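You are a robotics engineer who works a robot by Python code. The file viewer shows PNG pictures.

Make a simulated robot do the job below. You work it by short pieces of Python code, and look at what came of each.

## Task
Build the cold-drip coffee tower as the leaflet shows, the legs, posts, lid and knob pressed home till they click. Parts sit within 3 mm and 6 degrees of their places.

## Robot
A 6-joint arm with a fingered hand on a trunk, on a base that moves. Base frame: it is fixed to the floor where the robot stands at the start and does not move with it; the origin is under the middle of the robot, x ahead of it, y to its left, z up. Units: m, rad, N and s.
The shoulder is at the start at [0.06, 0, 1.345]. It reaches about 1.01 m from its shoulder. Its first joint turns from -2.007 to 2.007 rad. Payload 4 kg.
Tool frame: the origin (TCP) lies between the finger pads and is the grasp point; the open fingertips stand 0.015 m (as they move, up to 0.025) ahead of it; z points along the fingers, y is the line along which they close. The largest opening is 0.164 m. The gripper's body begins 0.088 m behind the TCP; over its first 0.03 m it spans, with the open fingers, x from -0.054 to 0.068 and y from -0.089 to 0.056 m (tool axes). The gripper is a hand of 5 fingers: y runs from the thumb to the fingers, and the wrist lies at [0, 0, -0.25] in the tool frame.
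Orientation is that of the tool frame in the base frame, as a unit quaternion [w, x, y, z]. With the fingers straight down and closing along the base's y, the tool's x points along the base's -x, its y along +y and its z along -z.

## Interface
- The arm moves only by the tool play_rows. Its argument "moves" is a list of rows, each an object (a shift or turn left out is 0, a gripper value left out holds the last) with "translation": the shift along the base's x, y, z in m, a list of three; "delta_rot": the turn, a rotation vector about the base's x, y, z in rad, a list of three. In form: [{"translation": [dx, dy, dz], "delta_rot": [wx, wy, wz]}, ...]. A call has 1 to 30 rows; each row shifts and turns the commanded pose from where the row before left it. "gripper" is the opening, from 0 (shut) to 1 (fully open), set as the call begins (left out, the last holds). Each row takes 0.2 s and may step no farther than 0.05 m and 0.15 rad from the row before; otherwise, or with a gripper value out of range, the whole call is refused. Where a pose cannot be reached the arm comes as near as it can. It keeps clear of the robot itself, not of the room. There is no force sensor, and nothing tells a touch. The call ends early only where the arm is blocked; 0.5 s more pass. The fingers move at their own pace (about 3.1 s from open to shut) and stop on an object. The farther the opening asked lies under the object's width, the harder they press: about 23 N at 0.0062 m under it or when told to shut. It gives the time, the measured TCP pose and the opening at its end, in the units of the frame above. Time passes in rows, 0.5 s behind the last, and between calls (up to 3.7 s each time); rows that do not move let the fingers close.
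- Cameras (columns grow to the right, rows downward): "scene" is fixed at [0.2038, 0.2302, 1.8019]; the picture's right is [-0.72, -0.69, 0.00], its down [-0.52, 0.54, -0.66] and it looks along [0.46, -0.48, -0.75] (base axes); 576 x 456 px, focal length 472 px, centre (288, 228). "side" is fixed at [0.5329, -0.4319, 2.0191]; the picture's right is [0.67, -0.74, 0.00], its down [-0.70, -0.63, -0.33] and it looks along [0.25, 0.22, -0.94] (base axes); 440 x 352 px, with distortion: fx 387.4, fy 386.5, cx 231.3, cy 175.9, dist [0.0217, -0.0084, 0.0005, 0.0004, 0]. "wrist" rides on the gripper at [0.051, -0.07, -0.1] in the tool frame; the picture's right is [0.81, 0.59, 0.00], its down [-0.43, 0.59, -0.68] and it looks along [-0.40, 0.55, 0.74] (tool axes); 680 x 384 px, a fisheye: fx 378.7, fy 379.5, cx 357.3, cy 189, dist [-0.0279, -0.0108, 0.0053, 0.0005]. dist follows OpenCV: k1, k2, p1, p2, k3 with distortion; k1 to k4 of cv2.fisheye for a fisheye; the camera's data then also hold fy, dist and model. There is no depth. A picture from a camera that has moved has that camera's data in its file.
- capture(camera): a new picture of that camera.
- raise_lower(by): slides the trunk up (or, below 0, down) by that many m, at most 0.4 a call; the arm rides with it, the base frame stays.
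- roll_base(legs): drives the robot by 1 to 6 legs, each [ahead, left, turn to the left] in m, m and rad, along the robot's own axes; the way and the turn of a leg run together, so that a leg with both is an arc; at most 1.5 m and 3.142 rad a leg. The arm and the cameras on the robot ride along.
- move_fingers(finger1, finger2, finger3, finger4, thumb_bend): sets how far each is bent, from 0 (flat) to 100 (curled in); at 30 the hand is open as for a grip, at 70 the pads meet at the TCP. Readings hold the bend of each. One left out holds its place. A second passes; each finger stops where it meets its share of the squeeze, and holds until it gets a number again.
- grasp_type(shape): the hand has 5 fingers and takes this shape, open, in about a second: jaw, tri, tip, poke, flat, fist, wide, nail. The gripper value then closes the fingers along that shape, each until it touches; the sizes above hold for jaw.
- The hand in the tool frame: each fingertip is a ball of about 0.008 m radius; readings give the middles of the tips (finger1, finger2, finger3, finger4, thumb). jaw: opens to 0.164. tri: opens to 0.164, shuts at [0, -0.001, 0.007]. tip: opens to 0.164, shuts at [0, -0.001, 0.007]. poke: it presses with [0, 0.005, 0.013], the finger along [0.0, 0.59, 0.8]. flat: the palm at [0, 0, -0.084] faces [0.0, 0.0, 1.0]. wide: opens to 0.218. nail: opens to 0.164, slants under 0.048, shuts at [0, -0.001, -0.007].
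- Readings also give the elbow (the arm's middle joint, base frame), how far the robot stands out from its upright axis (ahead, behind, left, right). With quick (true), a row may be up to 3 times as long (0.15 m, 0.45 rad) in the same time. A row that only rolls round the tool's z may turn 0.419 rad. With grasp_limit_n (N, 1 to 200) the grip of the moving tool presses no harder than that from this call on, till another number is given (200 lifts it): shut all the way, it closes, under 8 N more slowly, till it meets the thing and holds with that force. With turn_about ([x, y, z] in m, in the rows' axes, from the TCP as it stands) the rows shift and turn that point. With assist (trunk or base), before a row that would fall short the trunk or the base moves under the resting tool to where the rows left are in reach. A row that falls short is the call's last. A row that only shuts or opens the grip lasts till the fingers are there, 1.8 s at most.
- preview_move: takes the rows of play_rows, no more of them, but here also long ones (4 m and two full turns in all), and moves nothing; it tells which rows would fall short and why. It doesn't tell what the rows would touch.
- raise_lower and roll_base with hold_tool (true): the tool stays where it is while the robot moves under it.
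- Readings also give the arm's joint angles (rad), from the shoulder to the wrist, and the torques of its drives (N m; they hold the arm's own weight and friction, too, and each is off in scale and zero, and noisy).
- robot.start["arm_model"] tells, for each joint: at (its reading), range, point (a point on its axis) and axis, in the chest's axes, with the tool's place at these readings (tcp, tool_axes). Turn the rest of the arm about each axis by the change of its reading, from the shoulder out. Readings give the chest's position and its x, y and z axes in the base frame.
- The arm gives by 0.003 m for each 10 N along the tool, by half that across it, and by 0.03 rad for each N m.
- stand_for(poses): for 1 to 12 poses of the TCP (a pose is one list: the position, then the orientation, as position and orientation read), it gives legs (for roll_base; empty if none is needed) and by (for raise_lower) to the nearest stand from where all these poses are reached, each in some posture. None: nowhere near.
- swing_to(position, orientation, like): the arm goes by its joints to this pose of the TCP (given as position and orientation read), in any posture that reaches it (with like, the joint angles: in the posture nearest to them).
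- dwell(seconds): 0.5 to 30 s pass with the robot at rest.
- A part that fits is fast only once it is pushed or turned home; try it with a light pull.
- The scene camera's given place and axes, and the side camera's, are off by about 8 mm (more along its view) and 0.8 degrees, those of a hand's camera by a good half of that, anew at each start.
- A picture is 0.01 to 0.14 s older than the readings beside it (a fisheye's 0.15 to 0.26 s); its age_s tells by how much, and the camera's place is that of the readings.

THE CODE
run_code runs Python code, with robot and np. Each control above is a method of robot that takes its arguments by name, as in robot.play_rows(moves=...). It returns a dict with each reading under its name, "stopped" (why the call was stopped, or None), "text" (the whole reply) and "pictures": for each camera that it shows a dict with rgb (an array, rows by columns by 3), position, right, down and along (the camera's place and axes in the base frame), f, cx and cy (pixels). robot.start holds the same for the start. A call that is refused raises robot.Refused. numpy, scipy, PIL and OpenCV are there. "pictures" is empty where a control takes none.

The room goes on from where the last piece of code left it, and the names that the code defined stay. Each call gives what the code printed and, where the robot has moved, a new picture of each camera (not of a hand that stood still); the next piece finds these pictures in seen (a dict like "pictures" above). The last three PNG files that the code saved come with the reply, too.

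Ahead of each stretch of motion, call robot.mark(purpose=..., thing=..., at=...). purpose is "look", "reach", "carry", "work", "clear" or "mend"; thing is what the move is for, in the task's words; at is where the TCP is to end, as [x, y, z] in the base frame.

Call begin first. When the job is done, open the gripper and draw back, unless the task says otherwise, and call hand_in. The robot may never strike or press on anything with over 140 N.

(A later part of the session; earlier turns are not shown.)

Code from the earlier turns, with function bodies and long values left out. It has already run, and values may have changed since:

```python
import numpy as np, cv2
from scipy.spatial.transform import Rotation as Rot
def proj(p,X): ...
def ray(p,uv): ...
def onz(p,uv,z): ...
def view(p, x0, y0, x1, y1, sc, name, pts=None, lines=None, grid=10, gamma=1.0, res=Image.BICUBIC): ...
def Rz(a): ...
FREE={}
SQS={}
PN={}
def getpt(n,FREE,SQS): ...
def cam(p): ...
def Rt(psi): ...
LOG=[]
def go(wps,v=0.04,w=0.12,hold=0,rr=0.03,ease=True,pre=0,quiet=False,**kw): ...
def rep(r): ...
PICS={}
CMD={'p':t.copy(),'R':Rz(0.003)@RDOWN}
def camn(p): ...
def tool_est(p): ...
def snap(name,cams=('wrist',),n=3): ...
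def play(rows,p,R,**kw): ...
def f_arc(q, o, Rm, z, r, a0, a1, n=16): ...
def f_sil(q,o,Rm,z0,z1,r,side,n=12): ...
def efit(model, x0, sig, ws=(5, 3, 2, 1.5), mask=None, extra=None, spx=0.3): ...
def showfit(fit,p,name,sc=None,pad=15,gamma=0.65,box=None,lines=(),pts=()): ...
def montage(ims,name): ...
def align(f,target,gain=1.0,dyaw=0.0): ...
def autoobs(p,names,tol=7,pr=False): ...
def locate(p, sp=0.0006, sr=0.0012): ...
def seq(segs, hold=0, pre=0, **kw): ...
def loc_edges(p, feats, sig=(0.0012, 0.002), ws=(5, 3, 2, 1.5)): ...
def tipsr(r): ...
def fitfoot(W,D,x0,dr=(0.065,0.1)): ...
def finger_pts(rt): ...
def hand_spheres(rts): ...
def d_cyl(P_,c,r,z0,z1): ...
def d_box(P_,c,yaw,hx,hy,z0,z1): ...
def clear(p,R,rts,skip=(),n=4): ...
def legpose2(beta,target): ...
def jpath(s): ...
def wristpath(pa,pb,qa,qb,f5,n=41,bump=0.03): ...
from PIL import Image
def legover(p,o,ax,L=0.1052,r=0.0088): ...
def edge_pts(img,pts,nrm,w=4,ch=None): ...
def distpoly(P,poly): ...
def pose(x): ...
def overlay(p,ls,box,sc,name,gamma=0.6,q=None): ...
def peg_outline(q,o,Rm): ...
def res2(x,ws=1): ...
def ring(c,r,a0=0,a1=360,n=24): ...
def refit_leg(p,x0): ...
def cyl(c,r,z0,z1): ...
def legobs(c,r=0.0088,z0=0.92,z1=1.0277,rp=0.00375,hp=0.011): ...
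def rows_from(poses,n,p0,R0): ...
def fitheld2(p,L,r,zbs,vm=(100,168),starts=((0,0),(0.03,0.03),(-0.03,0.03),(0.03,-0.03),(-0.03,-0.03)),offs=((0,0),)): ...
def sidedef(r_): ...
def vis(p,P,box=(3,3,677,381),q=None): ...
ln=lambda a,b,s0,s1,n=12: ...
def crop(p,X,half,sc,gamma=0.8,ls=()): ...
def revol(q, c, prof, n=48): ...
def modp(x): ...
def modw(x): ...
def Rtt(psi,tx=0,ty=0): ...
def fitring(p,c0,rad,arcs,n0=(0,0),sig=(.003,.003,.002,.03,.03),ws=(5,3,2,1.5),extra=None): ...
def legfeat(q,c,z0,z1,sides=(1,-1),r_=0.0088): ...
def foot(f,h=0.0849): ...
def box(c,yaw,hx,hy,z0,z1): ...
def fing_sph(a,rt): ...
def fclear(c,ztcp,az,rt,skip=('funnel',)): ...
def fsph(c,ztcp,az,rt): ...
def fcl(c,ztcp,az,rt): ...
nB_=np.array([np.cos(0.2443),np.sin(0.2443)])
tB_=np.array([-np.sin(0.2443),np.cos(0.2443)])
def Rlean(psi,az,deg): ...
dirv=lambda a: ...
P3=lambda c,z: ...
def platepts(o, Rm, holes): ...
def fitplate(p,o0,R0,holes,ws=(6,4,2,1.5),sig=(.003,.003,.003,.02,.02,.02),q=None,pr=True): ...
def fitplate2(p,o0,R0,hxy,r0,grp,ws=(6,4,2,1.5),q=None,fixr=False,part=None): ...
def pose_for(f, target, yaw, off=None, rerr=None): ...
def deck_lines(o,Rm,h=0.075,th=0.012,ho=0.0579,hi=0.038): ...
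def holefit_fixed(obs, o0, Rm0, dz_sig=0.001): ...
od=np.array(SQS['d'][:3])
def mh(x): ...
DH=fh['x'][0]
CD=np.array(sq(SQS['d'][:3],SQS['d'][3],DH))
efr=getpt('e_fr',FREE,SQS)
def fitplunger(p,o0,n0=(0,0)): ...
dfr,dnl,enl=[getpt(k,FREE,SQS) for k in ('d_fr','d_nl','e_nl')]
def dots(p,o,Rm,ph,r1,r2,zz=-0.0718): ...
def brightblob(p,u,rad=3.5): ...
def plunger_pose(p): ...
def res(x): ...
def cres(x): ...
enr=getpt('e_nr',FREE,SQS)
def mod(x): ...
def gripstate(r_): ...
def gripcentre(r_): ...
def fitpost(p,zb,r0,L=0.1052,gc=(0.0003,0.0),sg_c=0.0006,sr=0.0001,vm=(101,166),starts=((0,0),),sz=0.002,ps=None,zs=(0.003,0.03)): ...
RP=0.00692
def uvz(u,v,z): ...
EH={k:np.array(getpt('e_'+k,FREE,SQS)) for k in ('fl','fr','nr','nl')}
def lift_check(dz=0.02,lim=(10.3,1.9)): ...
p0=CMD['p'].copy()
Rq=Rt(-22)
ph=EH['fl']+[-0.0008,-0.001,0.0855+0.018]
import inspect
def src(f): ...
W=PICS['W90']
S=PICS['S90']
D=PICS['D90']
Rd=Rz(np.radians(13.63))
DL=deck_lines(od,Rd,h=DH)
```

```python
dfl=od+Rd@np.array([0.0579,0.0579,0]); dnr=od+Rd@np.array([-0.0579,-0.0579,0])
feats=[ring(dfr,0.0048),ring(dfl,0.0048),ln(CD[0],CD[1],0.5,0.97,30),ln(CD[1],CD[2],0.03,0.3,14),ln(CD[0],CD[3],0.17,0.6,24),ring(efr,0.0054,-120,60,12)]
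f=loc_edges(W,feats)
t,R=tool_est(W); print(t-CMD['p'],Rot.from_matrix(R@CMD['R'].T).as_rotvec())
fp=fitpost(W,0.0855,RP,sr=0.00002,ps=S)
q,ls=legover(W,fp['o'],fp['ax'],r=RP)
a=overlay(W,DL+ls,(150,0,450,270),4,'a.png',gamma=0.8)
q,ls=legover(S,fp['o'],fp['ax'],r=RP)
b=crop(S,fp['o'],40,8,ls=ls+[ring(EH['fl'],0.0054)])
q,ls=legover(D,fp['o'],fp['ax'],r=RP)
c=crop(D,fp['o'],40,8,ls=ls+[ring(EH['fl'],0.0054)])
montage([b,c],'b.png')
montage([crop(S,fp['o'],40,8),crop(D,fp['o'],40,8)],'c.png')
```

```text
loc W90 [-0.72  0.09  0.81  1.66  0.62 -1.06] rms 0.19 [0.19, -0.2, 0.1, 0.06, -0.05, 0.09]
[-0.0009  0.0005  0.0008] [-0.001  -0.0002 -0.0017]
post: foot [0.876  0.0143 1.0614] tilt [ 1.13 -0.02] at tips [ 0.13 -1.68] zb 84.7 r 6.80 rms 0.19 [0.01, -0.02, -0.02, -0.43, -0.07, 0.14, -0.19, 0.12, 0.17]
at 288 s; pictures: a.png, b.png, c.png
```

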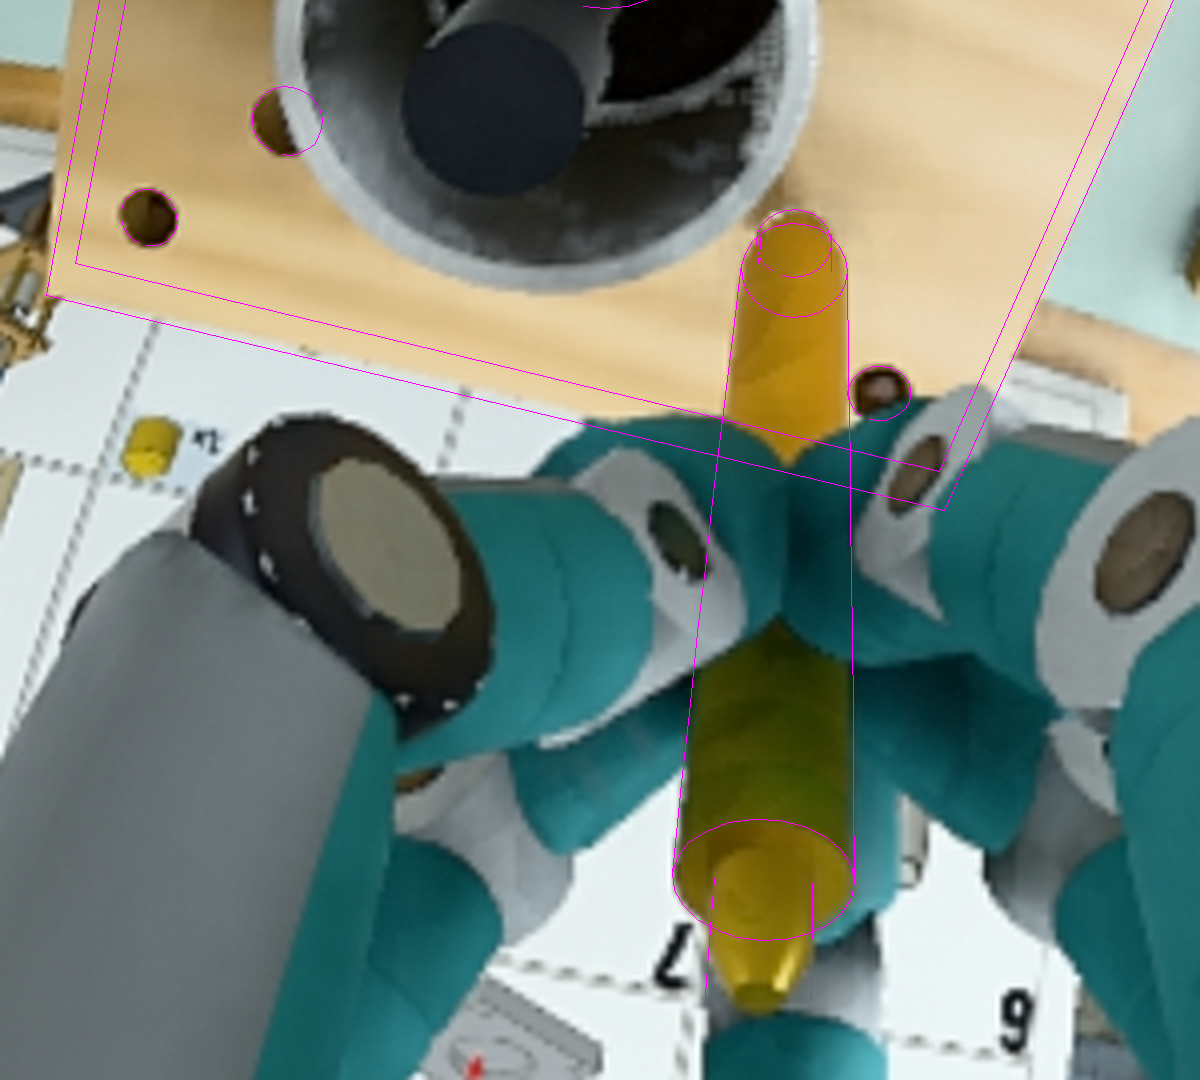

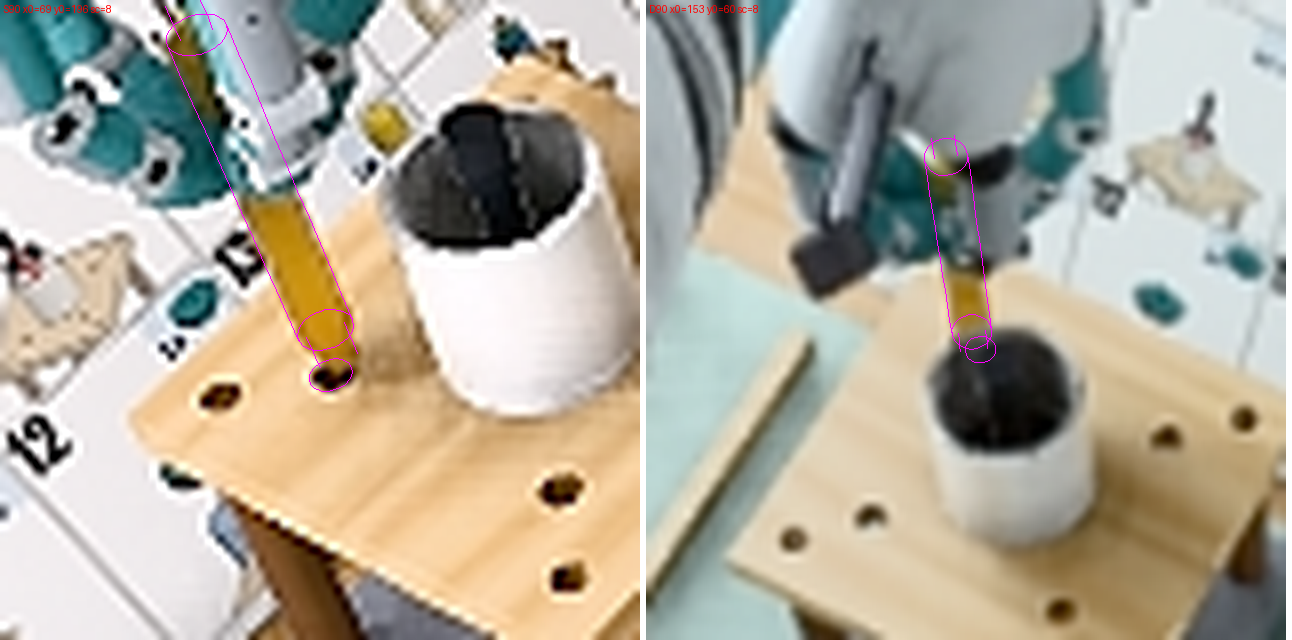

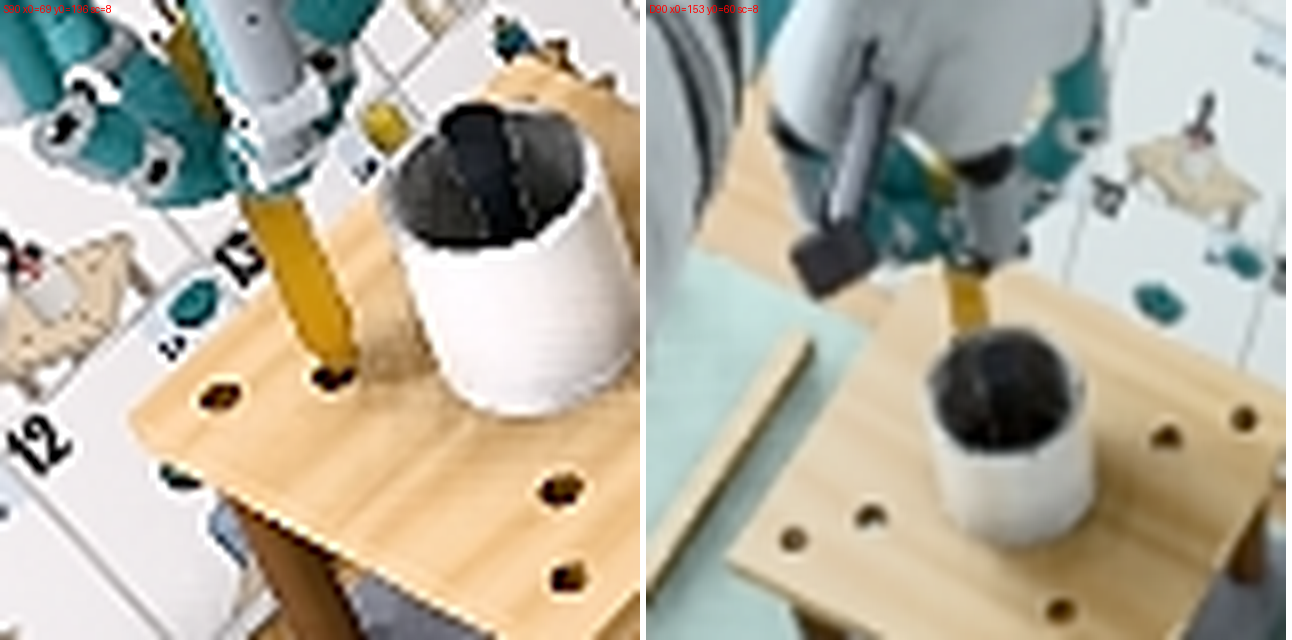

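```python
for r_ in LOG[-4:]:
    sidedef(r_); print(np.round(gripcentre(r_)*1000,2), r_['cmd'][0])
for sr in (0.000003,0.0001,0.0003):
    for sgc in (0.0003,0.0006,0.002):
        print(sr,sgc,end=' '); f_=fitpost(W,0.0855,RP,sr=sr,sg_c=sgc,ps=S)
print('no scene'); f_=fitpost(W,0.0855,RP,sr=0.000003)
W89=PICS['W89']; f_=fitpost(W89,0.0855,RP,sr=0.000003);f_=fitpost(W89,0.0855,RP,sr=0.0001)
a=overlay(W89,[],(280,30,420,270),4,None,gamma=0.8); b=overlay(W,[],(280,30,420,270),4,None,gamma=0.8); montage([a,b],'a.png')
```

```text
r [21.5 21.9 20.9 21.9 20.6] side [-0.3 -0.2 -0.3 -0.5 -0.5] z [5.2 5.8 7.  6.4 7.1]
[0.08 0.24] [ 0.7507 -0.4657  0.9893]
   r [11.6 11.9 13.2 13.3 12.1] side [ 0.9  0.6 -0.6  0.6  0.6] z [6.6 6.7 6.6 5.8 6.7]
[-0.95  0.19] [ 0.7507 -0.4657  0.9893]
   r [11.6 11.9 13.2 13.3 12.1] side [ 0.9  0.6 -0.6  0.6  0.6] z [6.6 6.7 6.6 5.8 6.7]
[-0.95  0.19] [ 0.7507 -0.4657  1.0093]
   r [11.6 11.4 13.2 14.3 12.1] side [ 0.9  0.3 -0.6  0.6  0.6] z [6.6 6.2 6.6 6.1 6.7]
[-1.48 -0.1 ] [0.8792 0.0153 1.1453]
3e-06 0.0003 post: foot [0.8767 0.0146 1.0602] tilt [1.42 0.14] at tips [-0.69 -0.7 ] zb 86.0 r 6.92 rms 0.23 [-0.08, 0.06, -0.03, -0.33, -0.06, 0.13, -0.11, 0.37, 0.56]
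3e-06 0.0006 post: foot [0.8767 0.0146 1.0602] tilt [1.41 0.13] at tips [-0.67 -0.72] zb 85.9 r 6.92 rms 0.23 [-0.09, 0.06, -0.04, -0.33, -0.06, 0.13, -0.12, 0.37, 0.56]
3e-06 0.002 post: foot [0.8766 0.0146 1.0602] tilt [1.41 0.13] at tips [-0.66 -0.73] zb 85.9 r 6.92 rms 0.24 [-0.09, 0.06, -0.04, -0.33, -0.07, 0.13, -0.12, 0.36, 0.56]
0.0001 0.0003 post: foot [0.8758 0.0142 1.0616] tilt [ 1.08 -0.05] at tips [ 0.26 -1.84] zb 84.5 r 6.78 rms 0.17 [0.02, -0.04, -0.01, -0.43, -0.07, 0.14, -0.2, 0.08, 0.1]
0.0001 0.0006 post: foot [0.8759 0.0142 1.0616] tilt [ 1.09 -0.05] at tips [ 0.25 -1.82] zb 84.5 r 6.79 rms 0.17 [0.02, -0.04, -0.01, -0.43, -0.07, 0.14, -0.2, 0.08, 0.11]
0.0001 0.002 post: foot [0.8758 0.0142 1.0617] tilt [ 1.06 -0.06] at tips [ 0.32 -1.91] zb 84.4 r 6.78 rms 0.18 [0.02, -0.04, -0.0, -0.44, -0.07, 0.14, -0.22, 0.06, 0.08]
0.0003 0.0003 post: foot [0.8758 0.0142 1.0617] tilt [ 1.07 -0.06] at tips [ 0.3  -1.88] zb 84.4 r 6.78 rms 0.18 [0.03, -0.04, -0.0, -0.44, -0.07, 0.14, -0.2, 0.07, 0.08]
0.0003 0.0006 post: foot [0.8758 0.0142 1.0617] tilt [ 1.07 -0.06] at tips [ 0.31 -1.9 ] zb 84.4 r 6.78 rms 0.18 [0.03, -0.04, -0.0, -0.44, -0.07, 0.14, -0.2, 0.06, 0.08]
0.0003 0.002 post: foot [0.8757 0.0141 1.0619] tilt [ 1.03 -0.08] at tips [ 0.39 -1.99] zb 84.3 r 6.77 rms 0.18 [0.03, -0.04, 0.0, -0.44, -0.07, 0.14, -0.22, 0.04, 0.05]
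no scene
post: foot [0.8768 0.0147 1.06  ] tilt [1.42 0.13] at tips [-0.81 -0.54] zb 86.1 r 6.92 rms 0.18 [-0.04, 0.04, 0.1, -0.21, -0.04, 0.17, -0.05]
post: foot [ 0.751  -0.4655  0.9047] tilt [0.24 0.72] at tips [-0.01 -0.23] zb 85.3 r 6.92 rms 0.22 [-0.09, 0.12, 0.08, 0.06, 0.01, -0.02, 0.26]
post: foot [ 0.7507 -0.4657  0.9053] tilt [0.1  0.65] at tips [ 0.33 -0.66] zb 84.7 r 6.86 rms 0.23 [-0.05, 0.09, 0.08, 0.05, 0.04, -0.02, 0.33]
at 288 s; pictures: a.png
```

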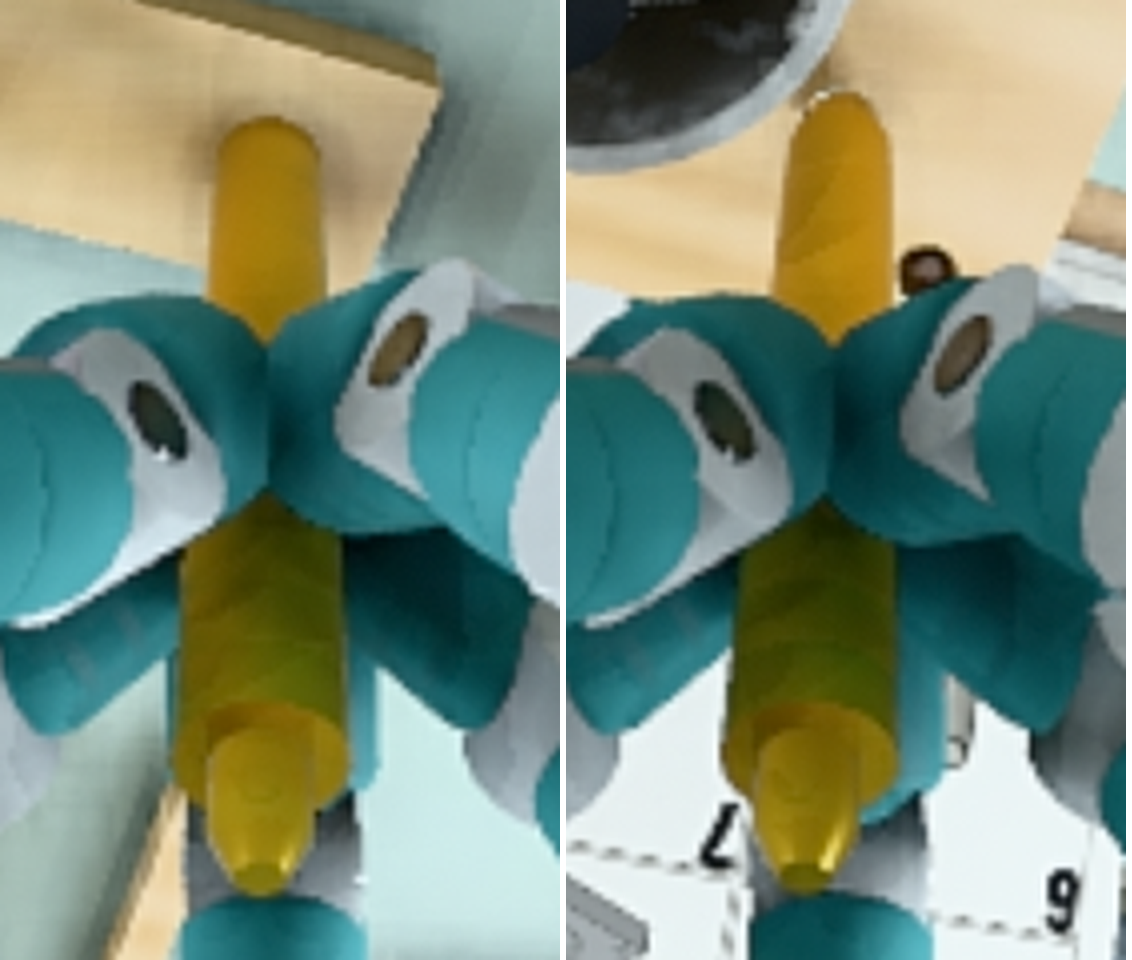

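```python
fp=fitpost(W,0.0855,RP,sr=0.000008,ps=S)
pn,Rn=align(fp,EH['fl']+[0,0,0.0150])
print(pn-CMD['p'])
robot.mark(purpose='carry',thing='post 1',at=[float(x) for x in (pn-[0,0,0.015])])
r=go([(pn,Rn)],v=0.004,w=0.02,hold=2); sidedef(r)
W,S=snap('91',('wrist','scene'))
f=loc_edges(W,feats)
t,R=tool_est(W); print(t-CMD['p'],Rot.from_matrix(R@CMD['R'].T).as_rotvec())
fp=fitpost(W,0.0855,RP,sr=0.000008,ps=S)
q,ls=legover(W,fp['o'],fp['ax'],r=RP)
a=overlay(W,DL+ls,(150,0,450,270),3,'a.png',gamma=0.8)
q,ls=legover(S,fp['o'],fp['ax'],r=RP)
montage([crop(S,fp['o'],24,12,ls=ls+[ring(EH['fl'],0.0054)]),crop(S,fp['o'],24,12)],'b.png')
print(fp['o']-EH['fl'])
```

```text
post: foot [0.8766 0.0146 1.0603] tilt [1.4  0.13] at tips [-0.63 -0.76] zb 85.9 r 6.91 rms 0.24 [-0.08, 0.06, -0.04, -0.33, -0.06, 0.13, -0.12, 0.36, 0.54]
[ 0.0013  0.0015 -0.0034]
t 289.0 cmd [0.8804 0.0168 1.1419] read-cmd [-0.2  1.1 -0.5] rot [ 3.   9.1 -2.5] gap 0.0075
   bend [69.0, 68.0, 67.0, 67.0, 69.0] tq [-0.7, -25.52, -0.26, -9.73, -0.02, 0.06, -0.07] q [-0.593, 0.799, 0.0, 1.297, -0.007, 1.028, -0.59] chest [0.2778, -0.346, 1.3439]
   r [10.1 12.3 13.2 14.3 12.1] side [ 0.3  0.4 -0.6  0.6  0.6] z [6.  7.2 6.6 6.1 6.7]
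   snap 91 cam-cmd [-1.9  0.2  0.4] rot [ 0.9  7.2 -2.3]
  loc W91 [-0.7   0.54 -0.59  2.56 -0.27  1.35] rms 0.16 [0.12, -0.06, 0.12, 0.09, -0.0, -0.05]
[-0.0005  0.0002  0.001 ] [ 0.0025  0.0054 -0.0012]
post: foot [0.8826 0.016  1.0564] tilt [-1.37  0.26] at tips [-0.85 -0.38] zb 86.5 r 6.91 rms 0.24 [-0.21, 0.14, -0.06, 0.02, 0.01, 0.07, 0.31, 0.3, 0.51]
[ 0.0026 -0.0003  0.0146]
at 289 s; pictures: scene, wrist, side, a.png, b.png
```

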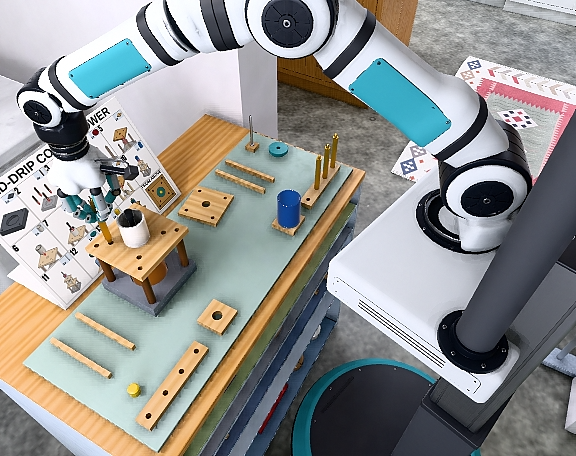

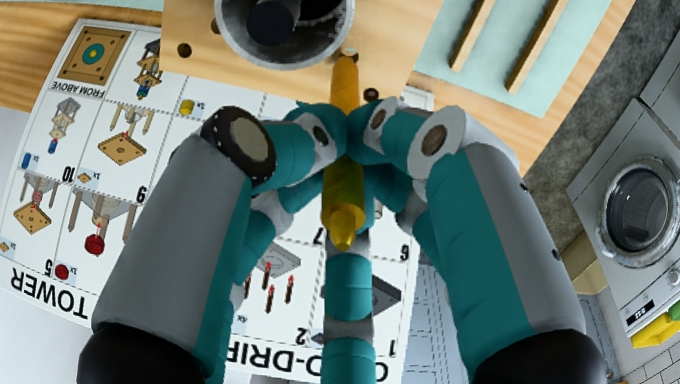

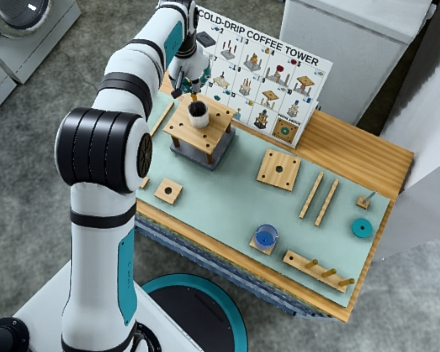

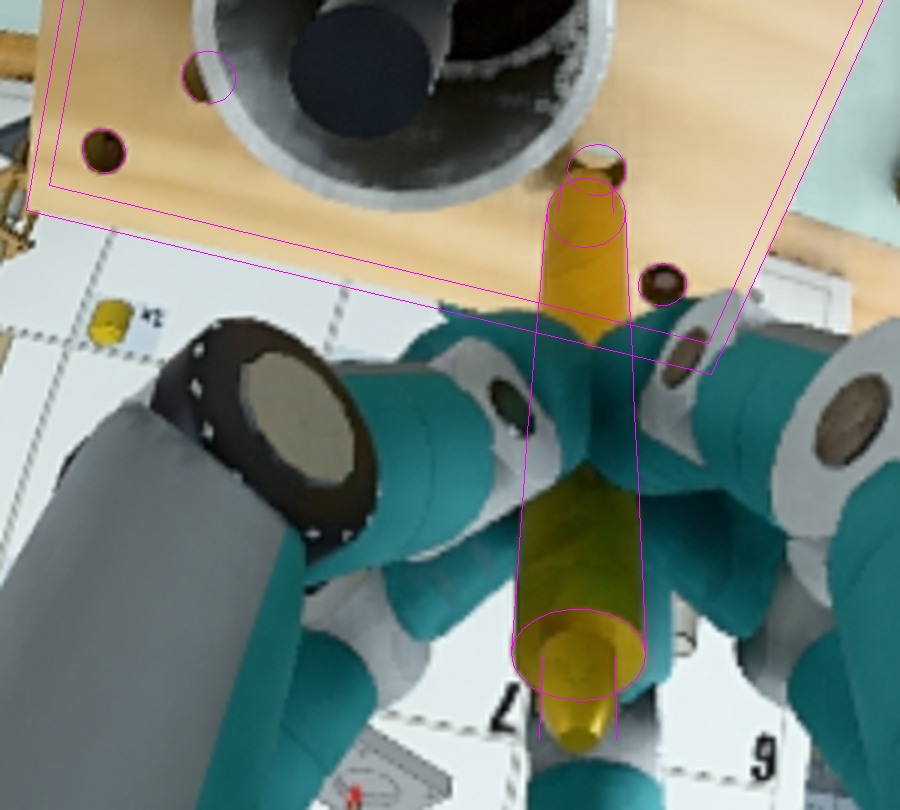

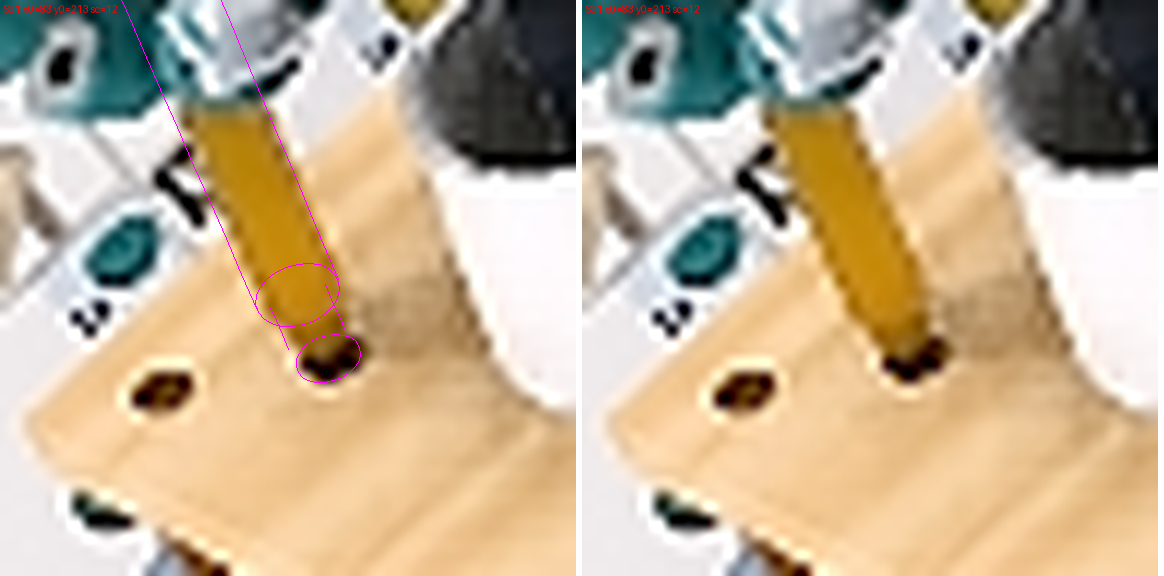

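```python
tip=fp['o']-0.012*fp['ax']; d=EH['fl']-tip; d[2]=0; print(d)
p0=CMD['p'].copy(); R_=CMD['R']
r=go([(p0+d*0.9+[0,0,-0.0005],R_),(p0+d*0.9+[0,0,-0.007],R_)],v=0.003,hold=2,rr=0.001); sidedef(r)
W,S=snap('92',('wrist','scene'))
f=loc_edges(W,feats)
t,R=tool_est(W); print(t-CMD['p'],Rot.from_matrix(R@CMD['R'].T).as_rotvec())
fp=fitpost(W,0.0860,RP,sr=0.000008,ps=S)
q,ls=legover(W,fp['o'],fp['ax'],r=RP)
a=overlay(W,DL+ls,(250,0,450,270),3,None,gamma=0.8);b=overlay(W,[],(250,0,450,270),3,None,gamma=0.8); montage([a,b],'a.png')
q,ls=legover(S,fp['o'],fp['ax'],r=RP)
montage([crop(S,fp['o'],24,12,ls=ls+[ring(EH['fl'],0.0054)]),crop(S,fp['o'],24,12)],'b.png')
print(fp['o']-EH['fl'])
```

```text
[-0.0029  0.0004  0.    ]
t 290.7 cmd [0.8778 0.0171 1.1349] read-cmd [-1.2  1.4  4.8] rot [ 2.6  7.2 -2.5] gap 0.0074
   bend [69.0, 68.0, 67.0, 67.0, 68.0] tq [-0.64, -20.21, -0.36, -6.93, 0.0, -0.06, -0.09] q [-0.597, 0.803, 0.0, 1.302, -0.007, 1.019, -0.585] chest [0.2766, -0.3467, 1.3461]
   r [10.1 12.7 13.2 13.3 10.6] side [ 0.3 -0.4 -0.6 -0.4  0.5] z [6.  6.3 6.6 5.8 6.7]
   snap 92 cam-cmd [0.4 0.8 6.9] rot [ 3.5  3.7 -0.4]
  loc W92 [-0.17 -0.48  1.29  0.09 -0.3   0.27] rms 0.19 [0.19, -0.45, 0.07, 0.12, -0.0, -0.08]
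[0.0002 0.0013 0.0046] [ 0.0032  0.005  -0.0009]
post: foot [0.8812 0.0172 1.0538] tilt [-1.91  0.35] at tips [-0.72 -0.47] zb 85.8 r 6.92 rms 0.23 [-0.11, -0.01, -0.02, -0.14, 0.04, -0.07, 0.2, 0.29, 0.49]
[0.0012 0.001  0.012 ]
at 291 s; pictures: scene, wrist, side, a.png, b.png
```

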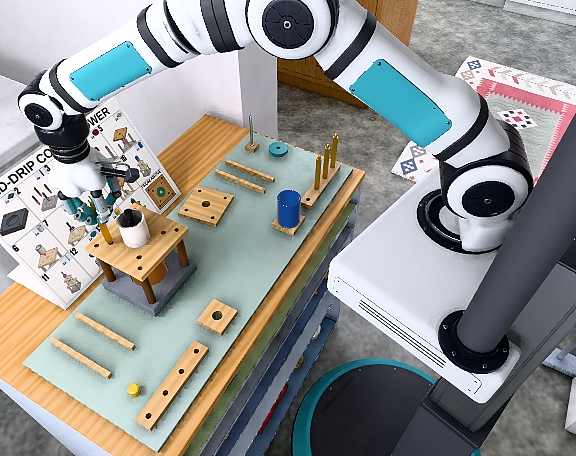

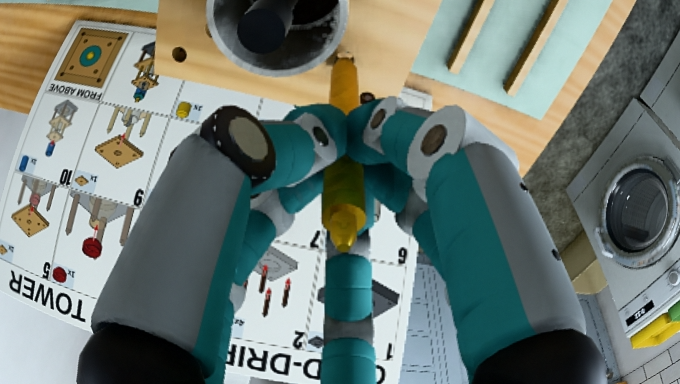

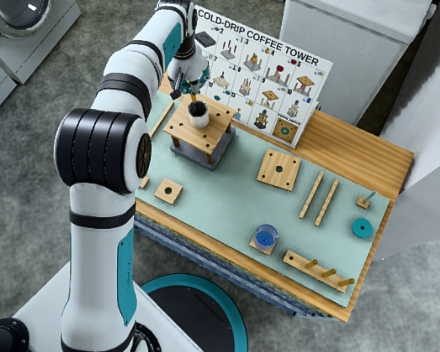

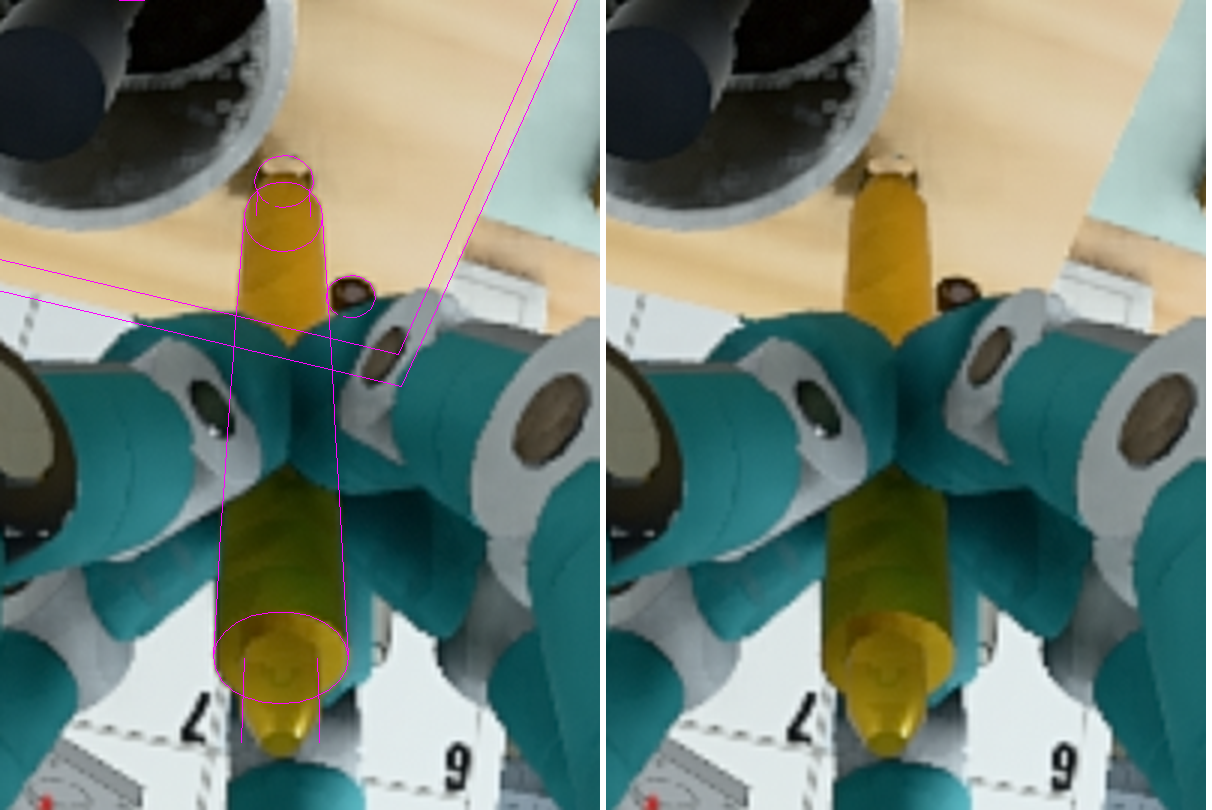

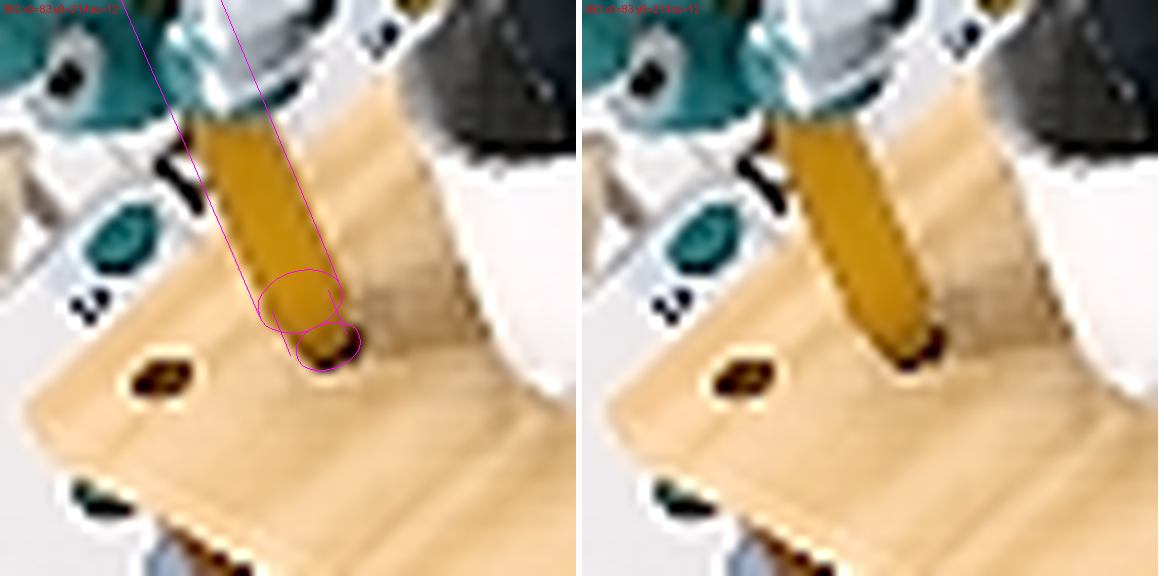

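```python
q=camn(W)
tipc=fp['o']-0.012*fp['ax']
ls=[ring(EH['fl'],0.0054),ring(tipc,0.0048),ring(fp['o'],RP)]
W91=PICS['W91']
montage([crop(W,EH['fl'],20,15,ls=ls),crop(W,EH['fl'],20,15)],'a.png')
montage([crop(W91,EH['fl'],20,15),crop(PICS['W90'],EH['fl'],20,15)],'b.png')
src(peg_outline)
print(q['position'])
```

```text
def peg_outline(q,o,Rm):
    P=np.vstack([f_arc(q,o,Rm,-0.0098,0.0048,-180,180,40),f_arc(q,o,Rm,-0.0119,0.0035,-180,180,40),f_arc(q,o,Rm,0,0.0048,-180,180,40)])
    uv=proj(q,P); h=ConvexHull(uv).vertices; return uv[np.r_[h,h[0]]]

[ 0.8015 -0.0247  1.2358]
at 291 s; pictures: a.png, b.png
```

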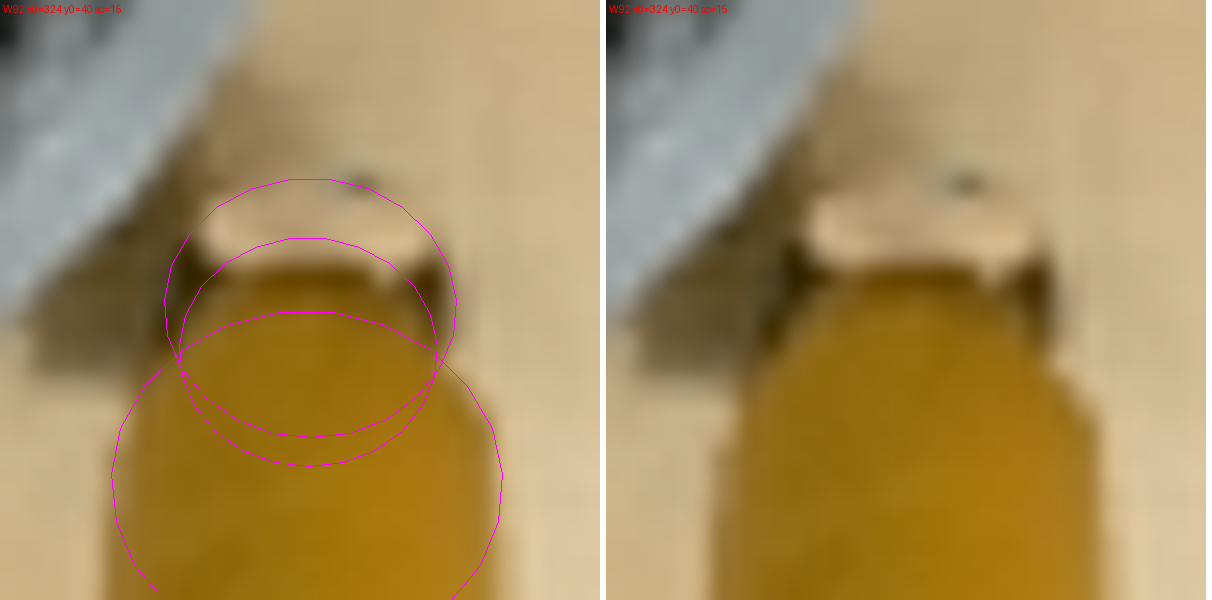

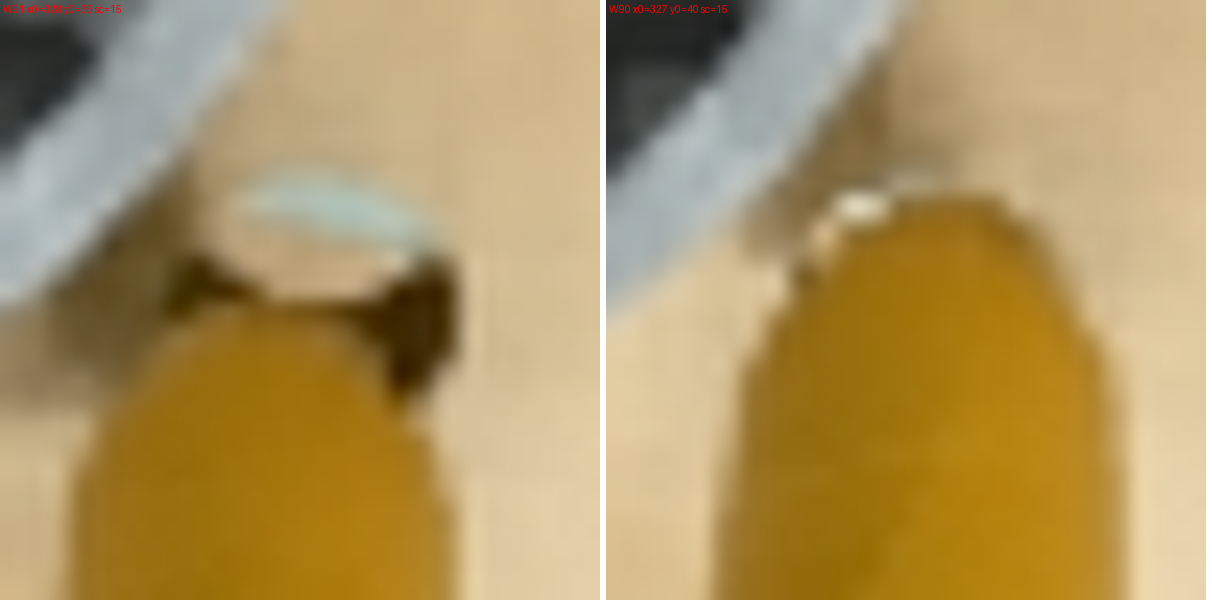

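```python
def chk(name,hole,zb=0.086,feats_=None,show=True):
    global W,S,fp
    W,S=snap(name,('wrist','scene'))
    loc_edges(W,feats if feats_ is None else feats_)
    t,R=tool_est(W); print('tool-cmd',np.round((t-CMD['p'])*1000,2),np.round(Rot.from_matrix(R@CMD['R'].T).as_rotvec()*1000,1))
    fp=fitpost(W,zb,RP,sr=0.000008,ps=S)
    tip=fp['o']-0.012*fp['ax']; print('foot-hole',np.round((fp['o']-hole)*1000,2),'tip-hole',np.round((tip-hole)*1000,2),'grip-hole',np.round((fp['o']+fp['ax']*(fp['x'][2]-0.0065)-hole)*1000,2))
    if show:
        ls=[ring(hole,0.0054),ring(fp['o']-0.0098*fp['ax'],0.0048),ring(tip,0.0035),ring(fp['o'],RP)]
        montage([crop(W,hole,22,14,ls=ls),crop(W,hole,22,14)],'a.png')
        q,ls=legover(S,fp['o'],fp['ax'],r=RP)
        montage([crop(S,fp['o'],24,12,ls=ls+[ring(hole,0.0054)]),crop(S,fp['o'],24,12)],'b.png')
    return tip
p0=CMD['p'].copy()
# half of the earlier turn is taken back: the foot swings 1.2 mm toward -x
Rn=Rot.from_rotvec([0,np.radians(0.8),0]).as_matrix()@CMD['R']
r=go([(p0+[0,0,0.0048],CMD['R']),(p0+[-0.0003,-0.0007,0.005],Rn)],v=0.003,w=0.02,hold=2,rr=0.0005); sidedef(r)
tip=chk('93',EH['fl'])
```

```text
t 292.4 cmd [0.8775 0.0164 1.1399] read-cmd [ 1.3  2.6 -0.2] rot [ 4.5  3.  -2.5] gap 0.0074
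   bend [69.0, 68.0, 67.0, 67.0, 68.0] tq [-0.67, -26.53, -0.33, -9.98, 0.02, 0.1, -0.08] q [-0.592, 0.799, 0.0, 1.302, 0.002, 1.028, -0.595] chest [0.2781, -0.3466, 1.3444]
   r [11.6 12.7 13.2 14.4 11.8] side [-0.3 -0.4 -0.6 -0.7 -0.1] z [6.2 6.3 6.6 7.3 7.5]
   snap 93 cam-cmd [0.5 0.8 0.8] rot [ 4.7  1.5 -0.9]
  loc W93 [-0.32 -0.64 -0.87  1.95  0.09 -0.75] rms 0.15 [0.16, -0.22, 0.12, 0.09, 0.03, 0.01]
tool-cmd [0.32 0.97 0.69] [ 6.1  0.7 -2.2]
post: foot [0.88   0.017  1.0543] tilt [-1.2 -0.2] at tips [-0.71 -0.46] zb 86.3 r 6.91 rms 0.26 [-0.19, 0.16, 0.02, 0.0, 0.17, -0.05, 0.42, 0.16, 0.37]
foot-hole [ 0.05  0.73 12.45] tip-hole [0.3  0.77 0.46] grip-hole [-1.61  0.44 92.25]
at 292 s; pictures: scene, wrist, side, a.png, b.png
```

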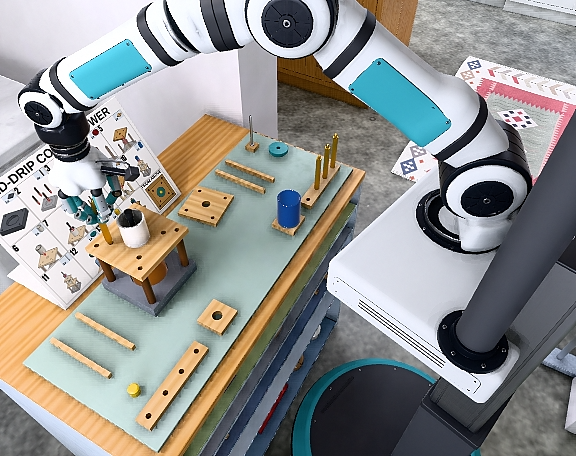

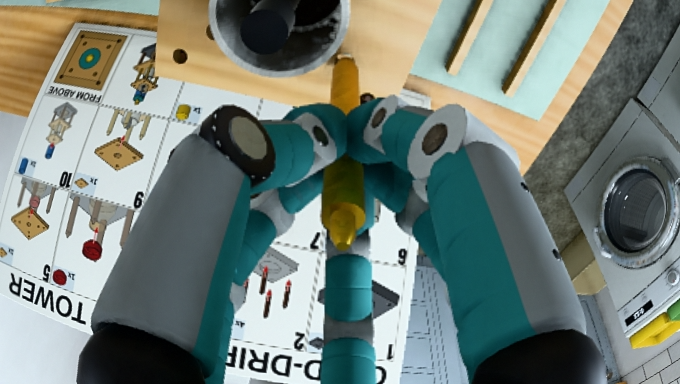

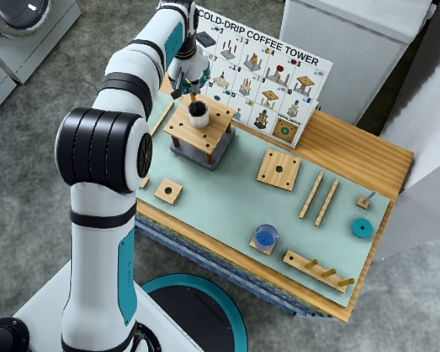

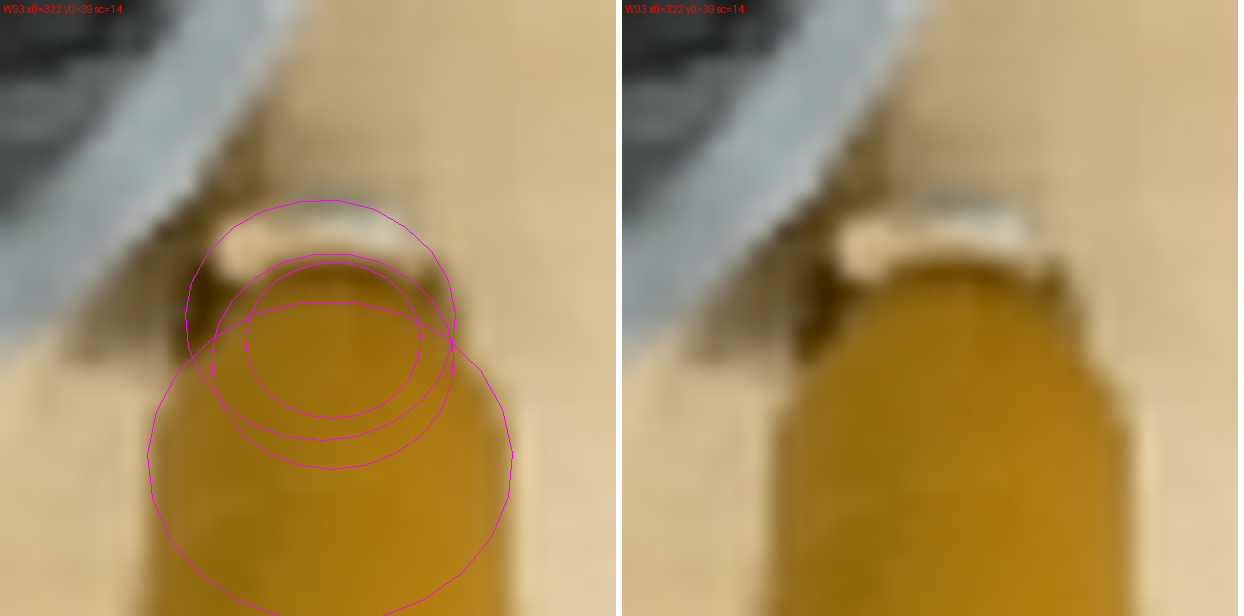

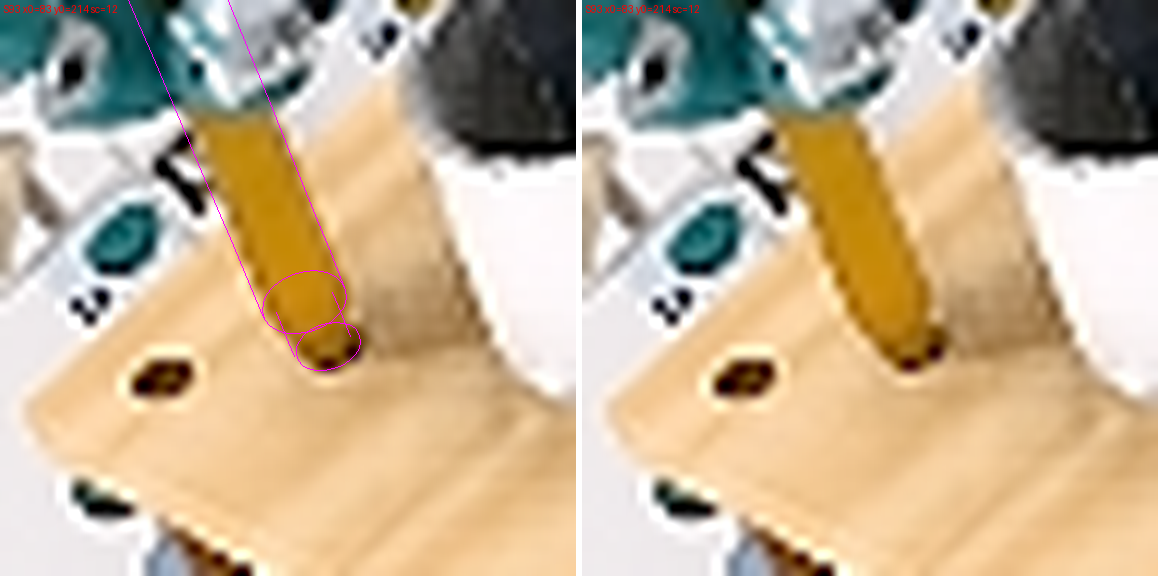

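```python
p0=CMD['p'].copy(); R_=CMD['R']
r=go([(p0+[-0.0003,-0.0007,-0.0003],R_),(p0+[-0.0002,-0.0007,-0.004],R_),(p0+[0.001,-0.0006,-0.008],R_)],v=0.003,hold=2,rr=0.0005); sidedef(r)
tip=chk('94',EH['fl'])
```

```text
t 294.1 cmd [0.8785 0.0158 1.1319] read-cmd [-0.2  2.3  0.2] rot [ 4.5  3.  -2.5] gap 0.0074
   bend [69.0, 68.0, 67.0, 67.0, 68.0] tq [-0.8, -26.87, -0.24, -9.87, 0.03, 0.06, -0.07] q [-0.59, 0.813, 0.0, 1.299, 0.002, 1.016, -0.597] chest [0.2781, -0.3466, 1.3444]
   r [11.7 12.7 13.2 13.7 11.8] side [ 0.4 -0.4 -0.6 -0.3 -0.1] z [5.3 6.3 6.6 6.5 7.5]
   snap 94 cam-cmd [-0.4  1.7  1.9] rot [ 6.2  1.5 -1.3]
  loc W94 [-1.16 -0.27  0.58  0.93 -0.04  1.06] rms 0.18 [0.09, -0.18, 0.06, 0.13, -0.0, 0.07]
tool-cmd [0.57 1.19 0.53] [ 5.4  0.9 -1. ]
post: foot [0.88   0.0165 1.046 ] tilt [-0.24 -0.06] at tips [-0.7  -0.41] zb 86.4 r 6.91 rms 0.23 [-0.1, 0.08, 0.69, -0.19, 0.0, 0.12, 0.28, 0.13, 0.36]
foot-hole [-0.02  0.2   4.22] tip-hole [ 0.03  0.22 -7.78] grip-hole [-0.35  0.11 84.09]
at 294 s; pictures: scene, wrist, side, a.png, b.png
```

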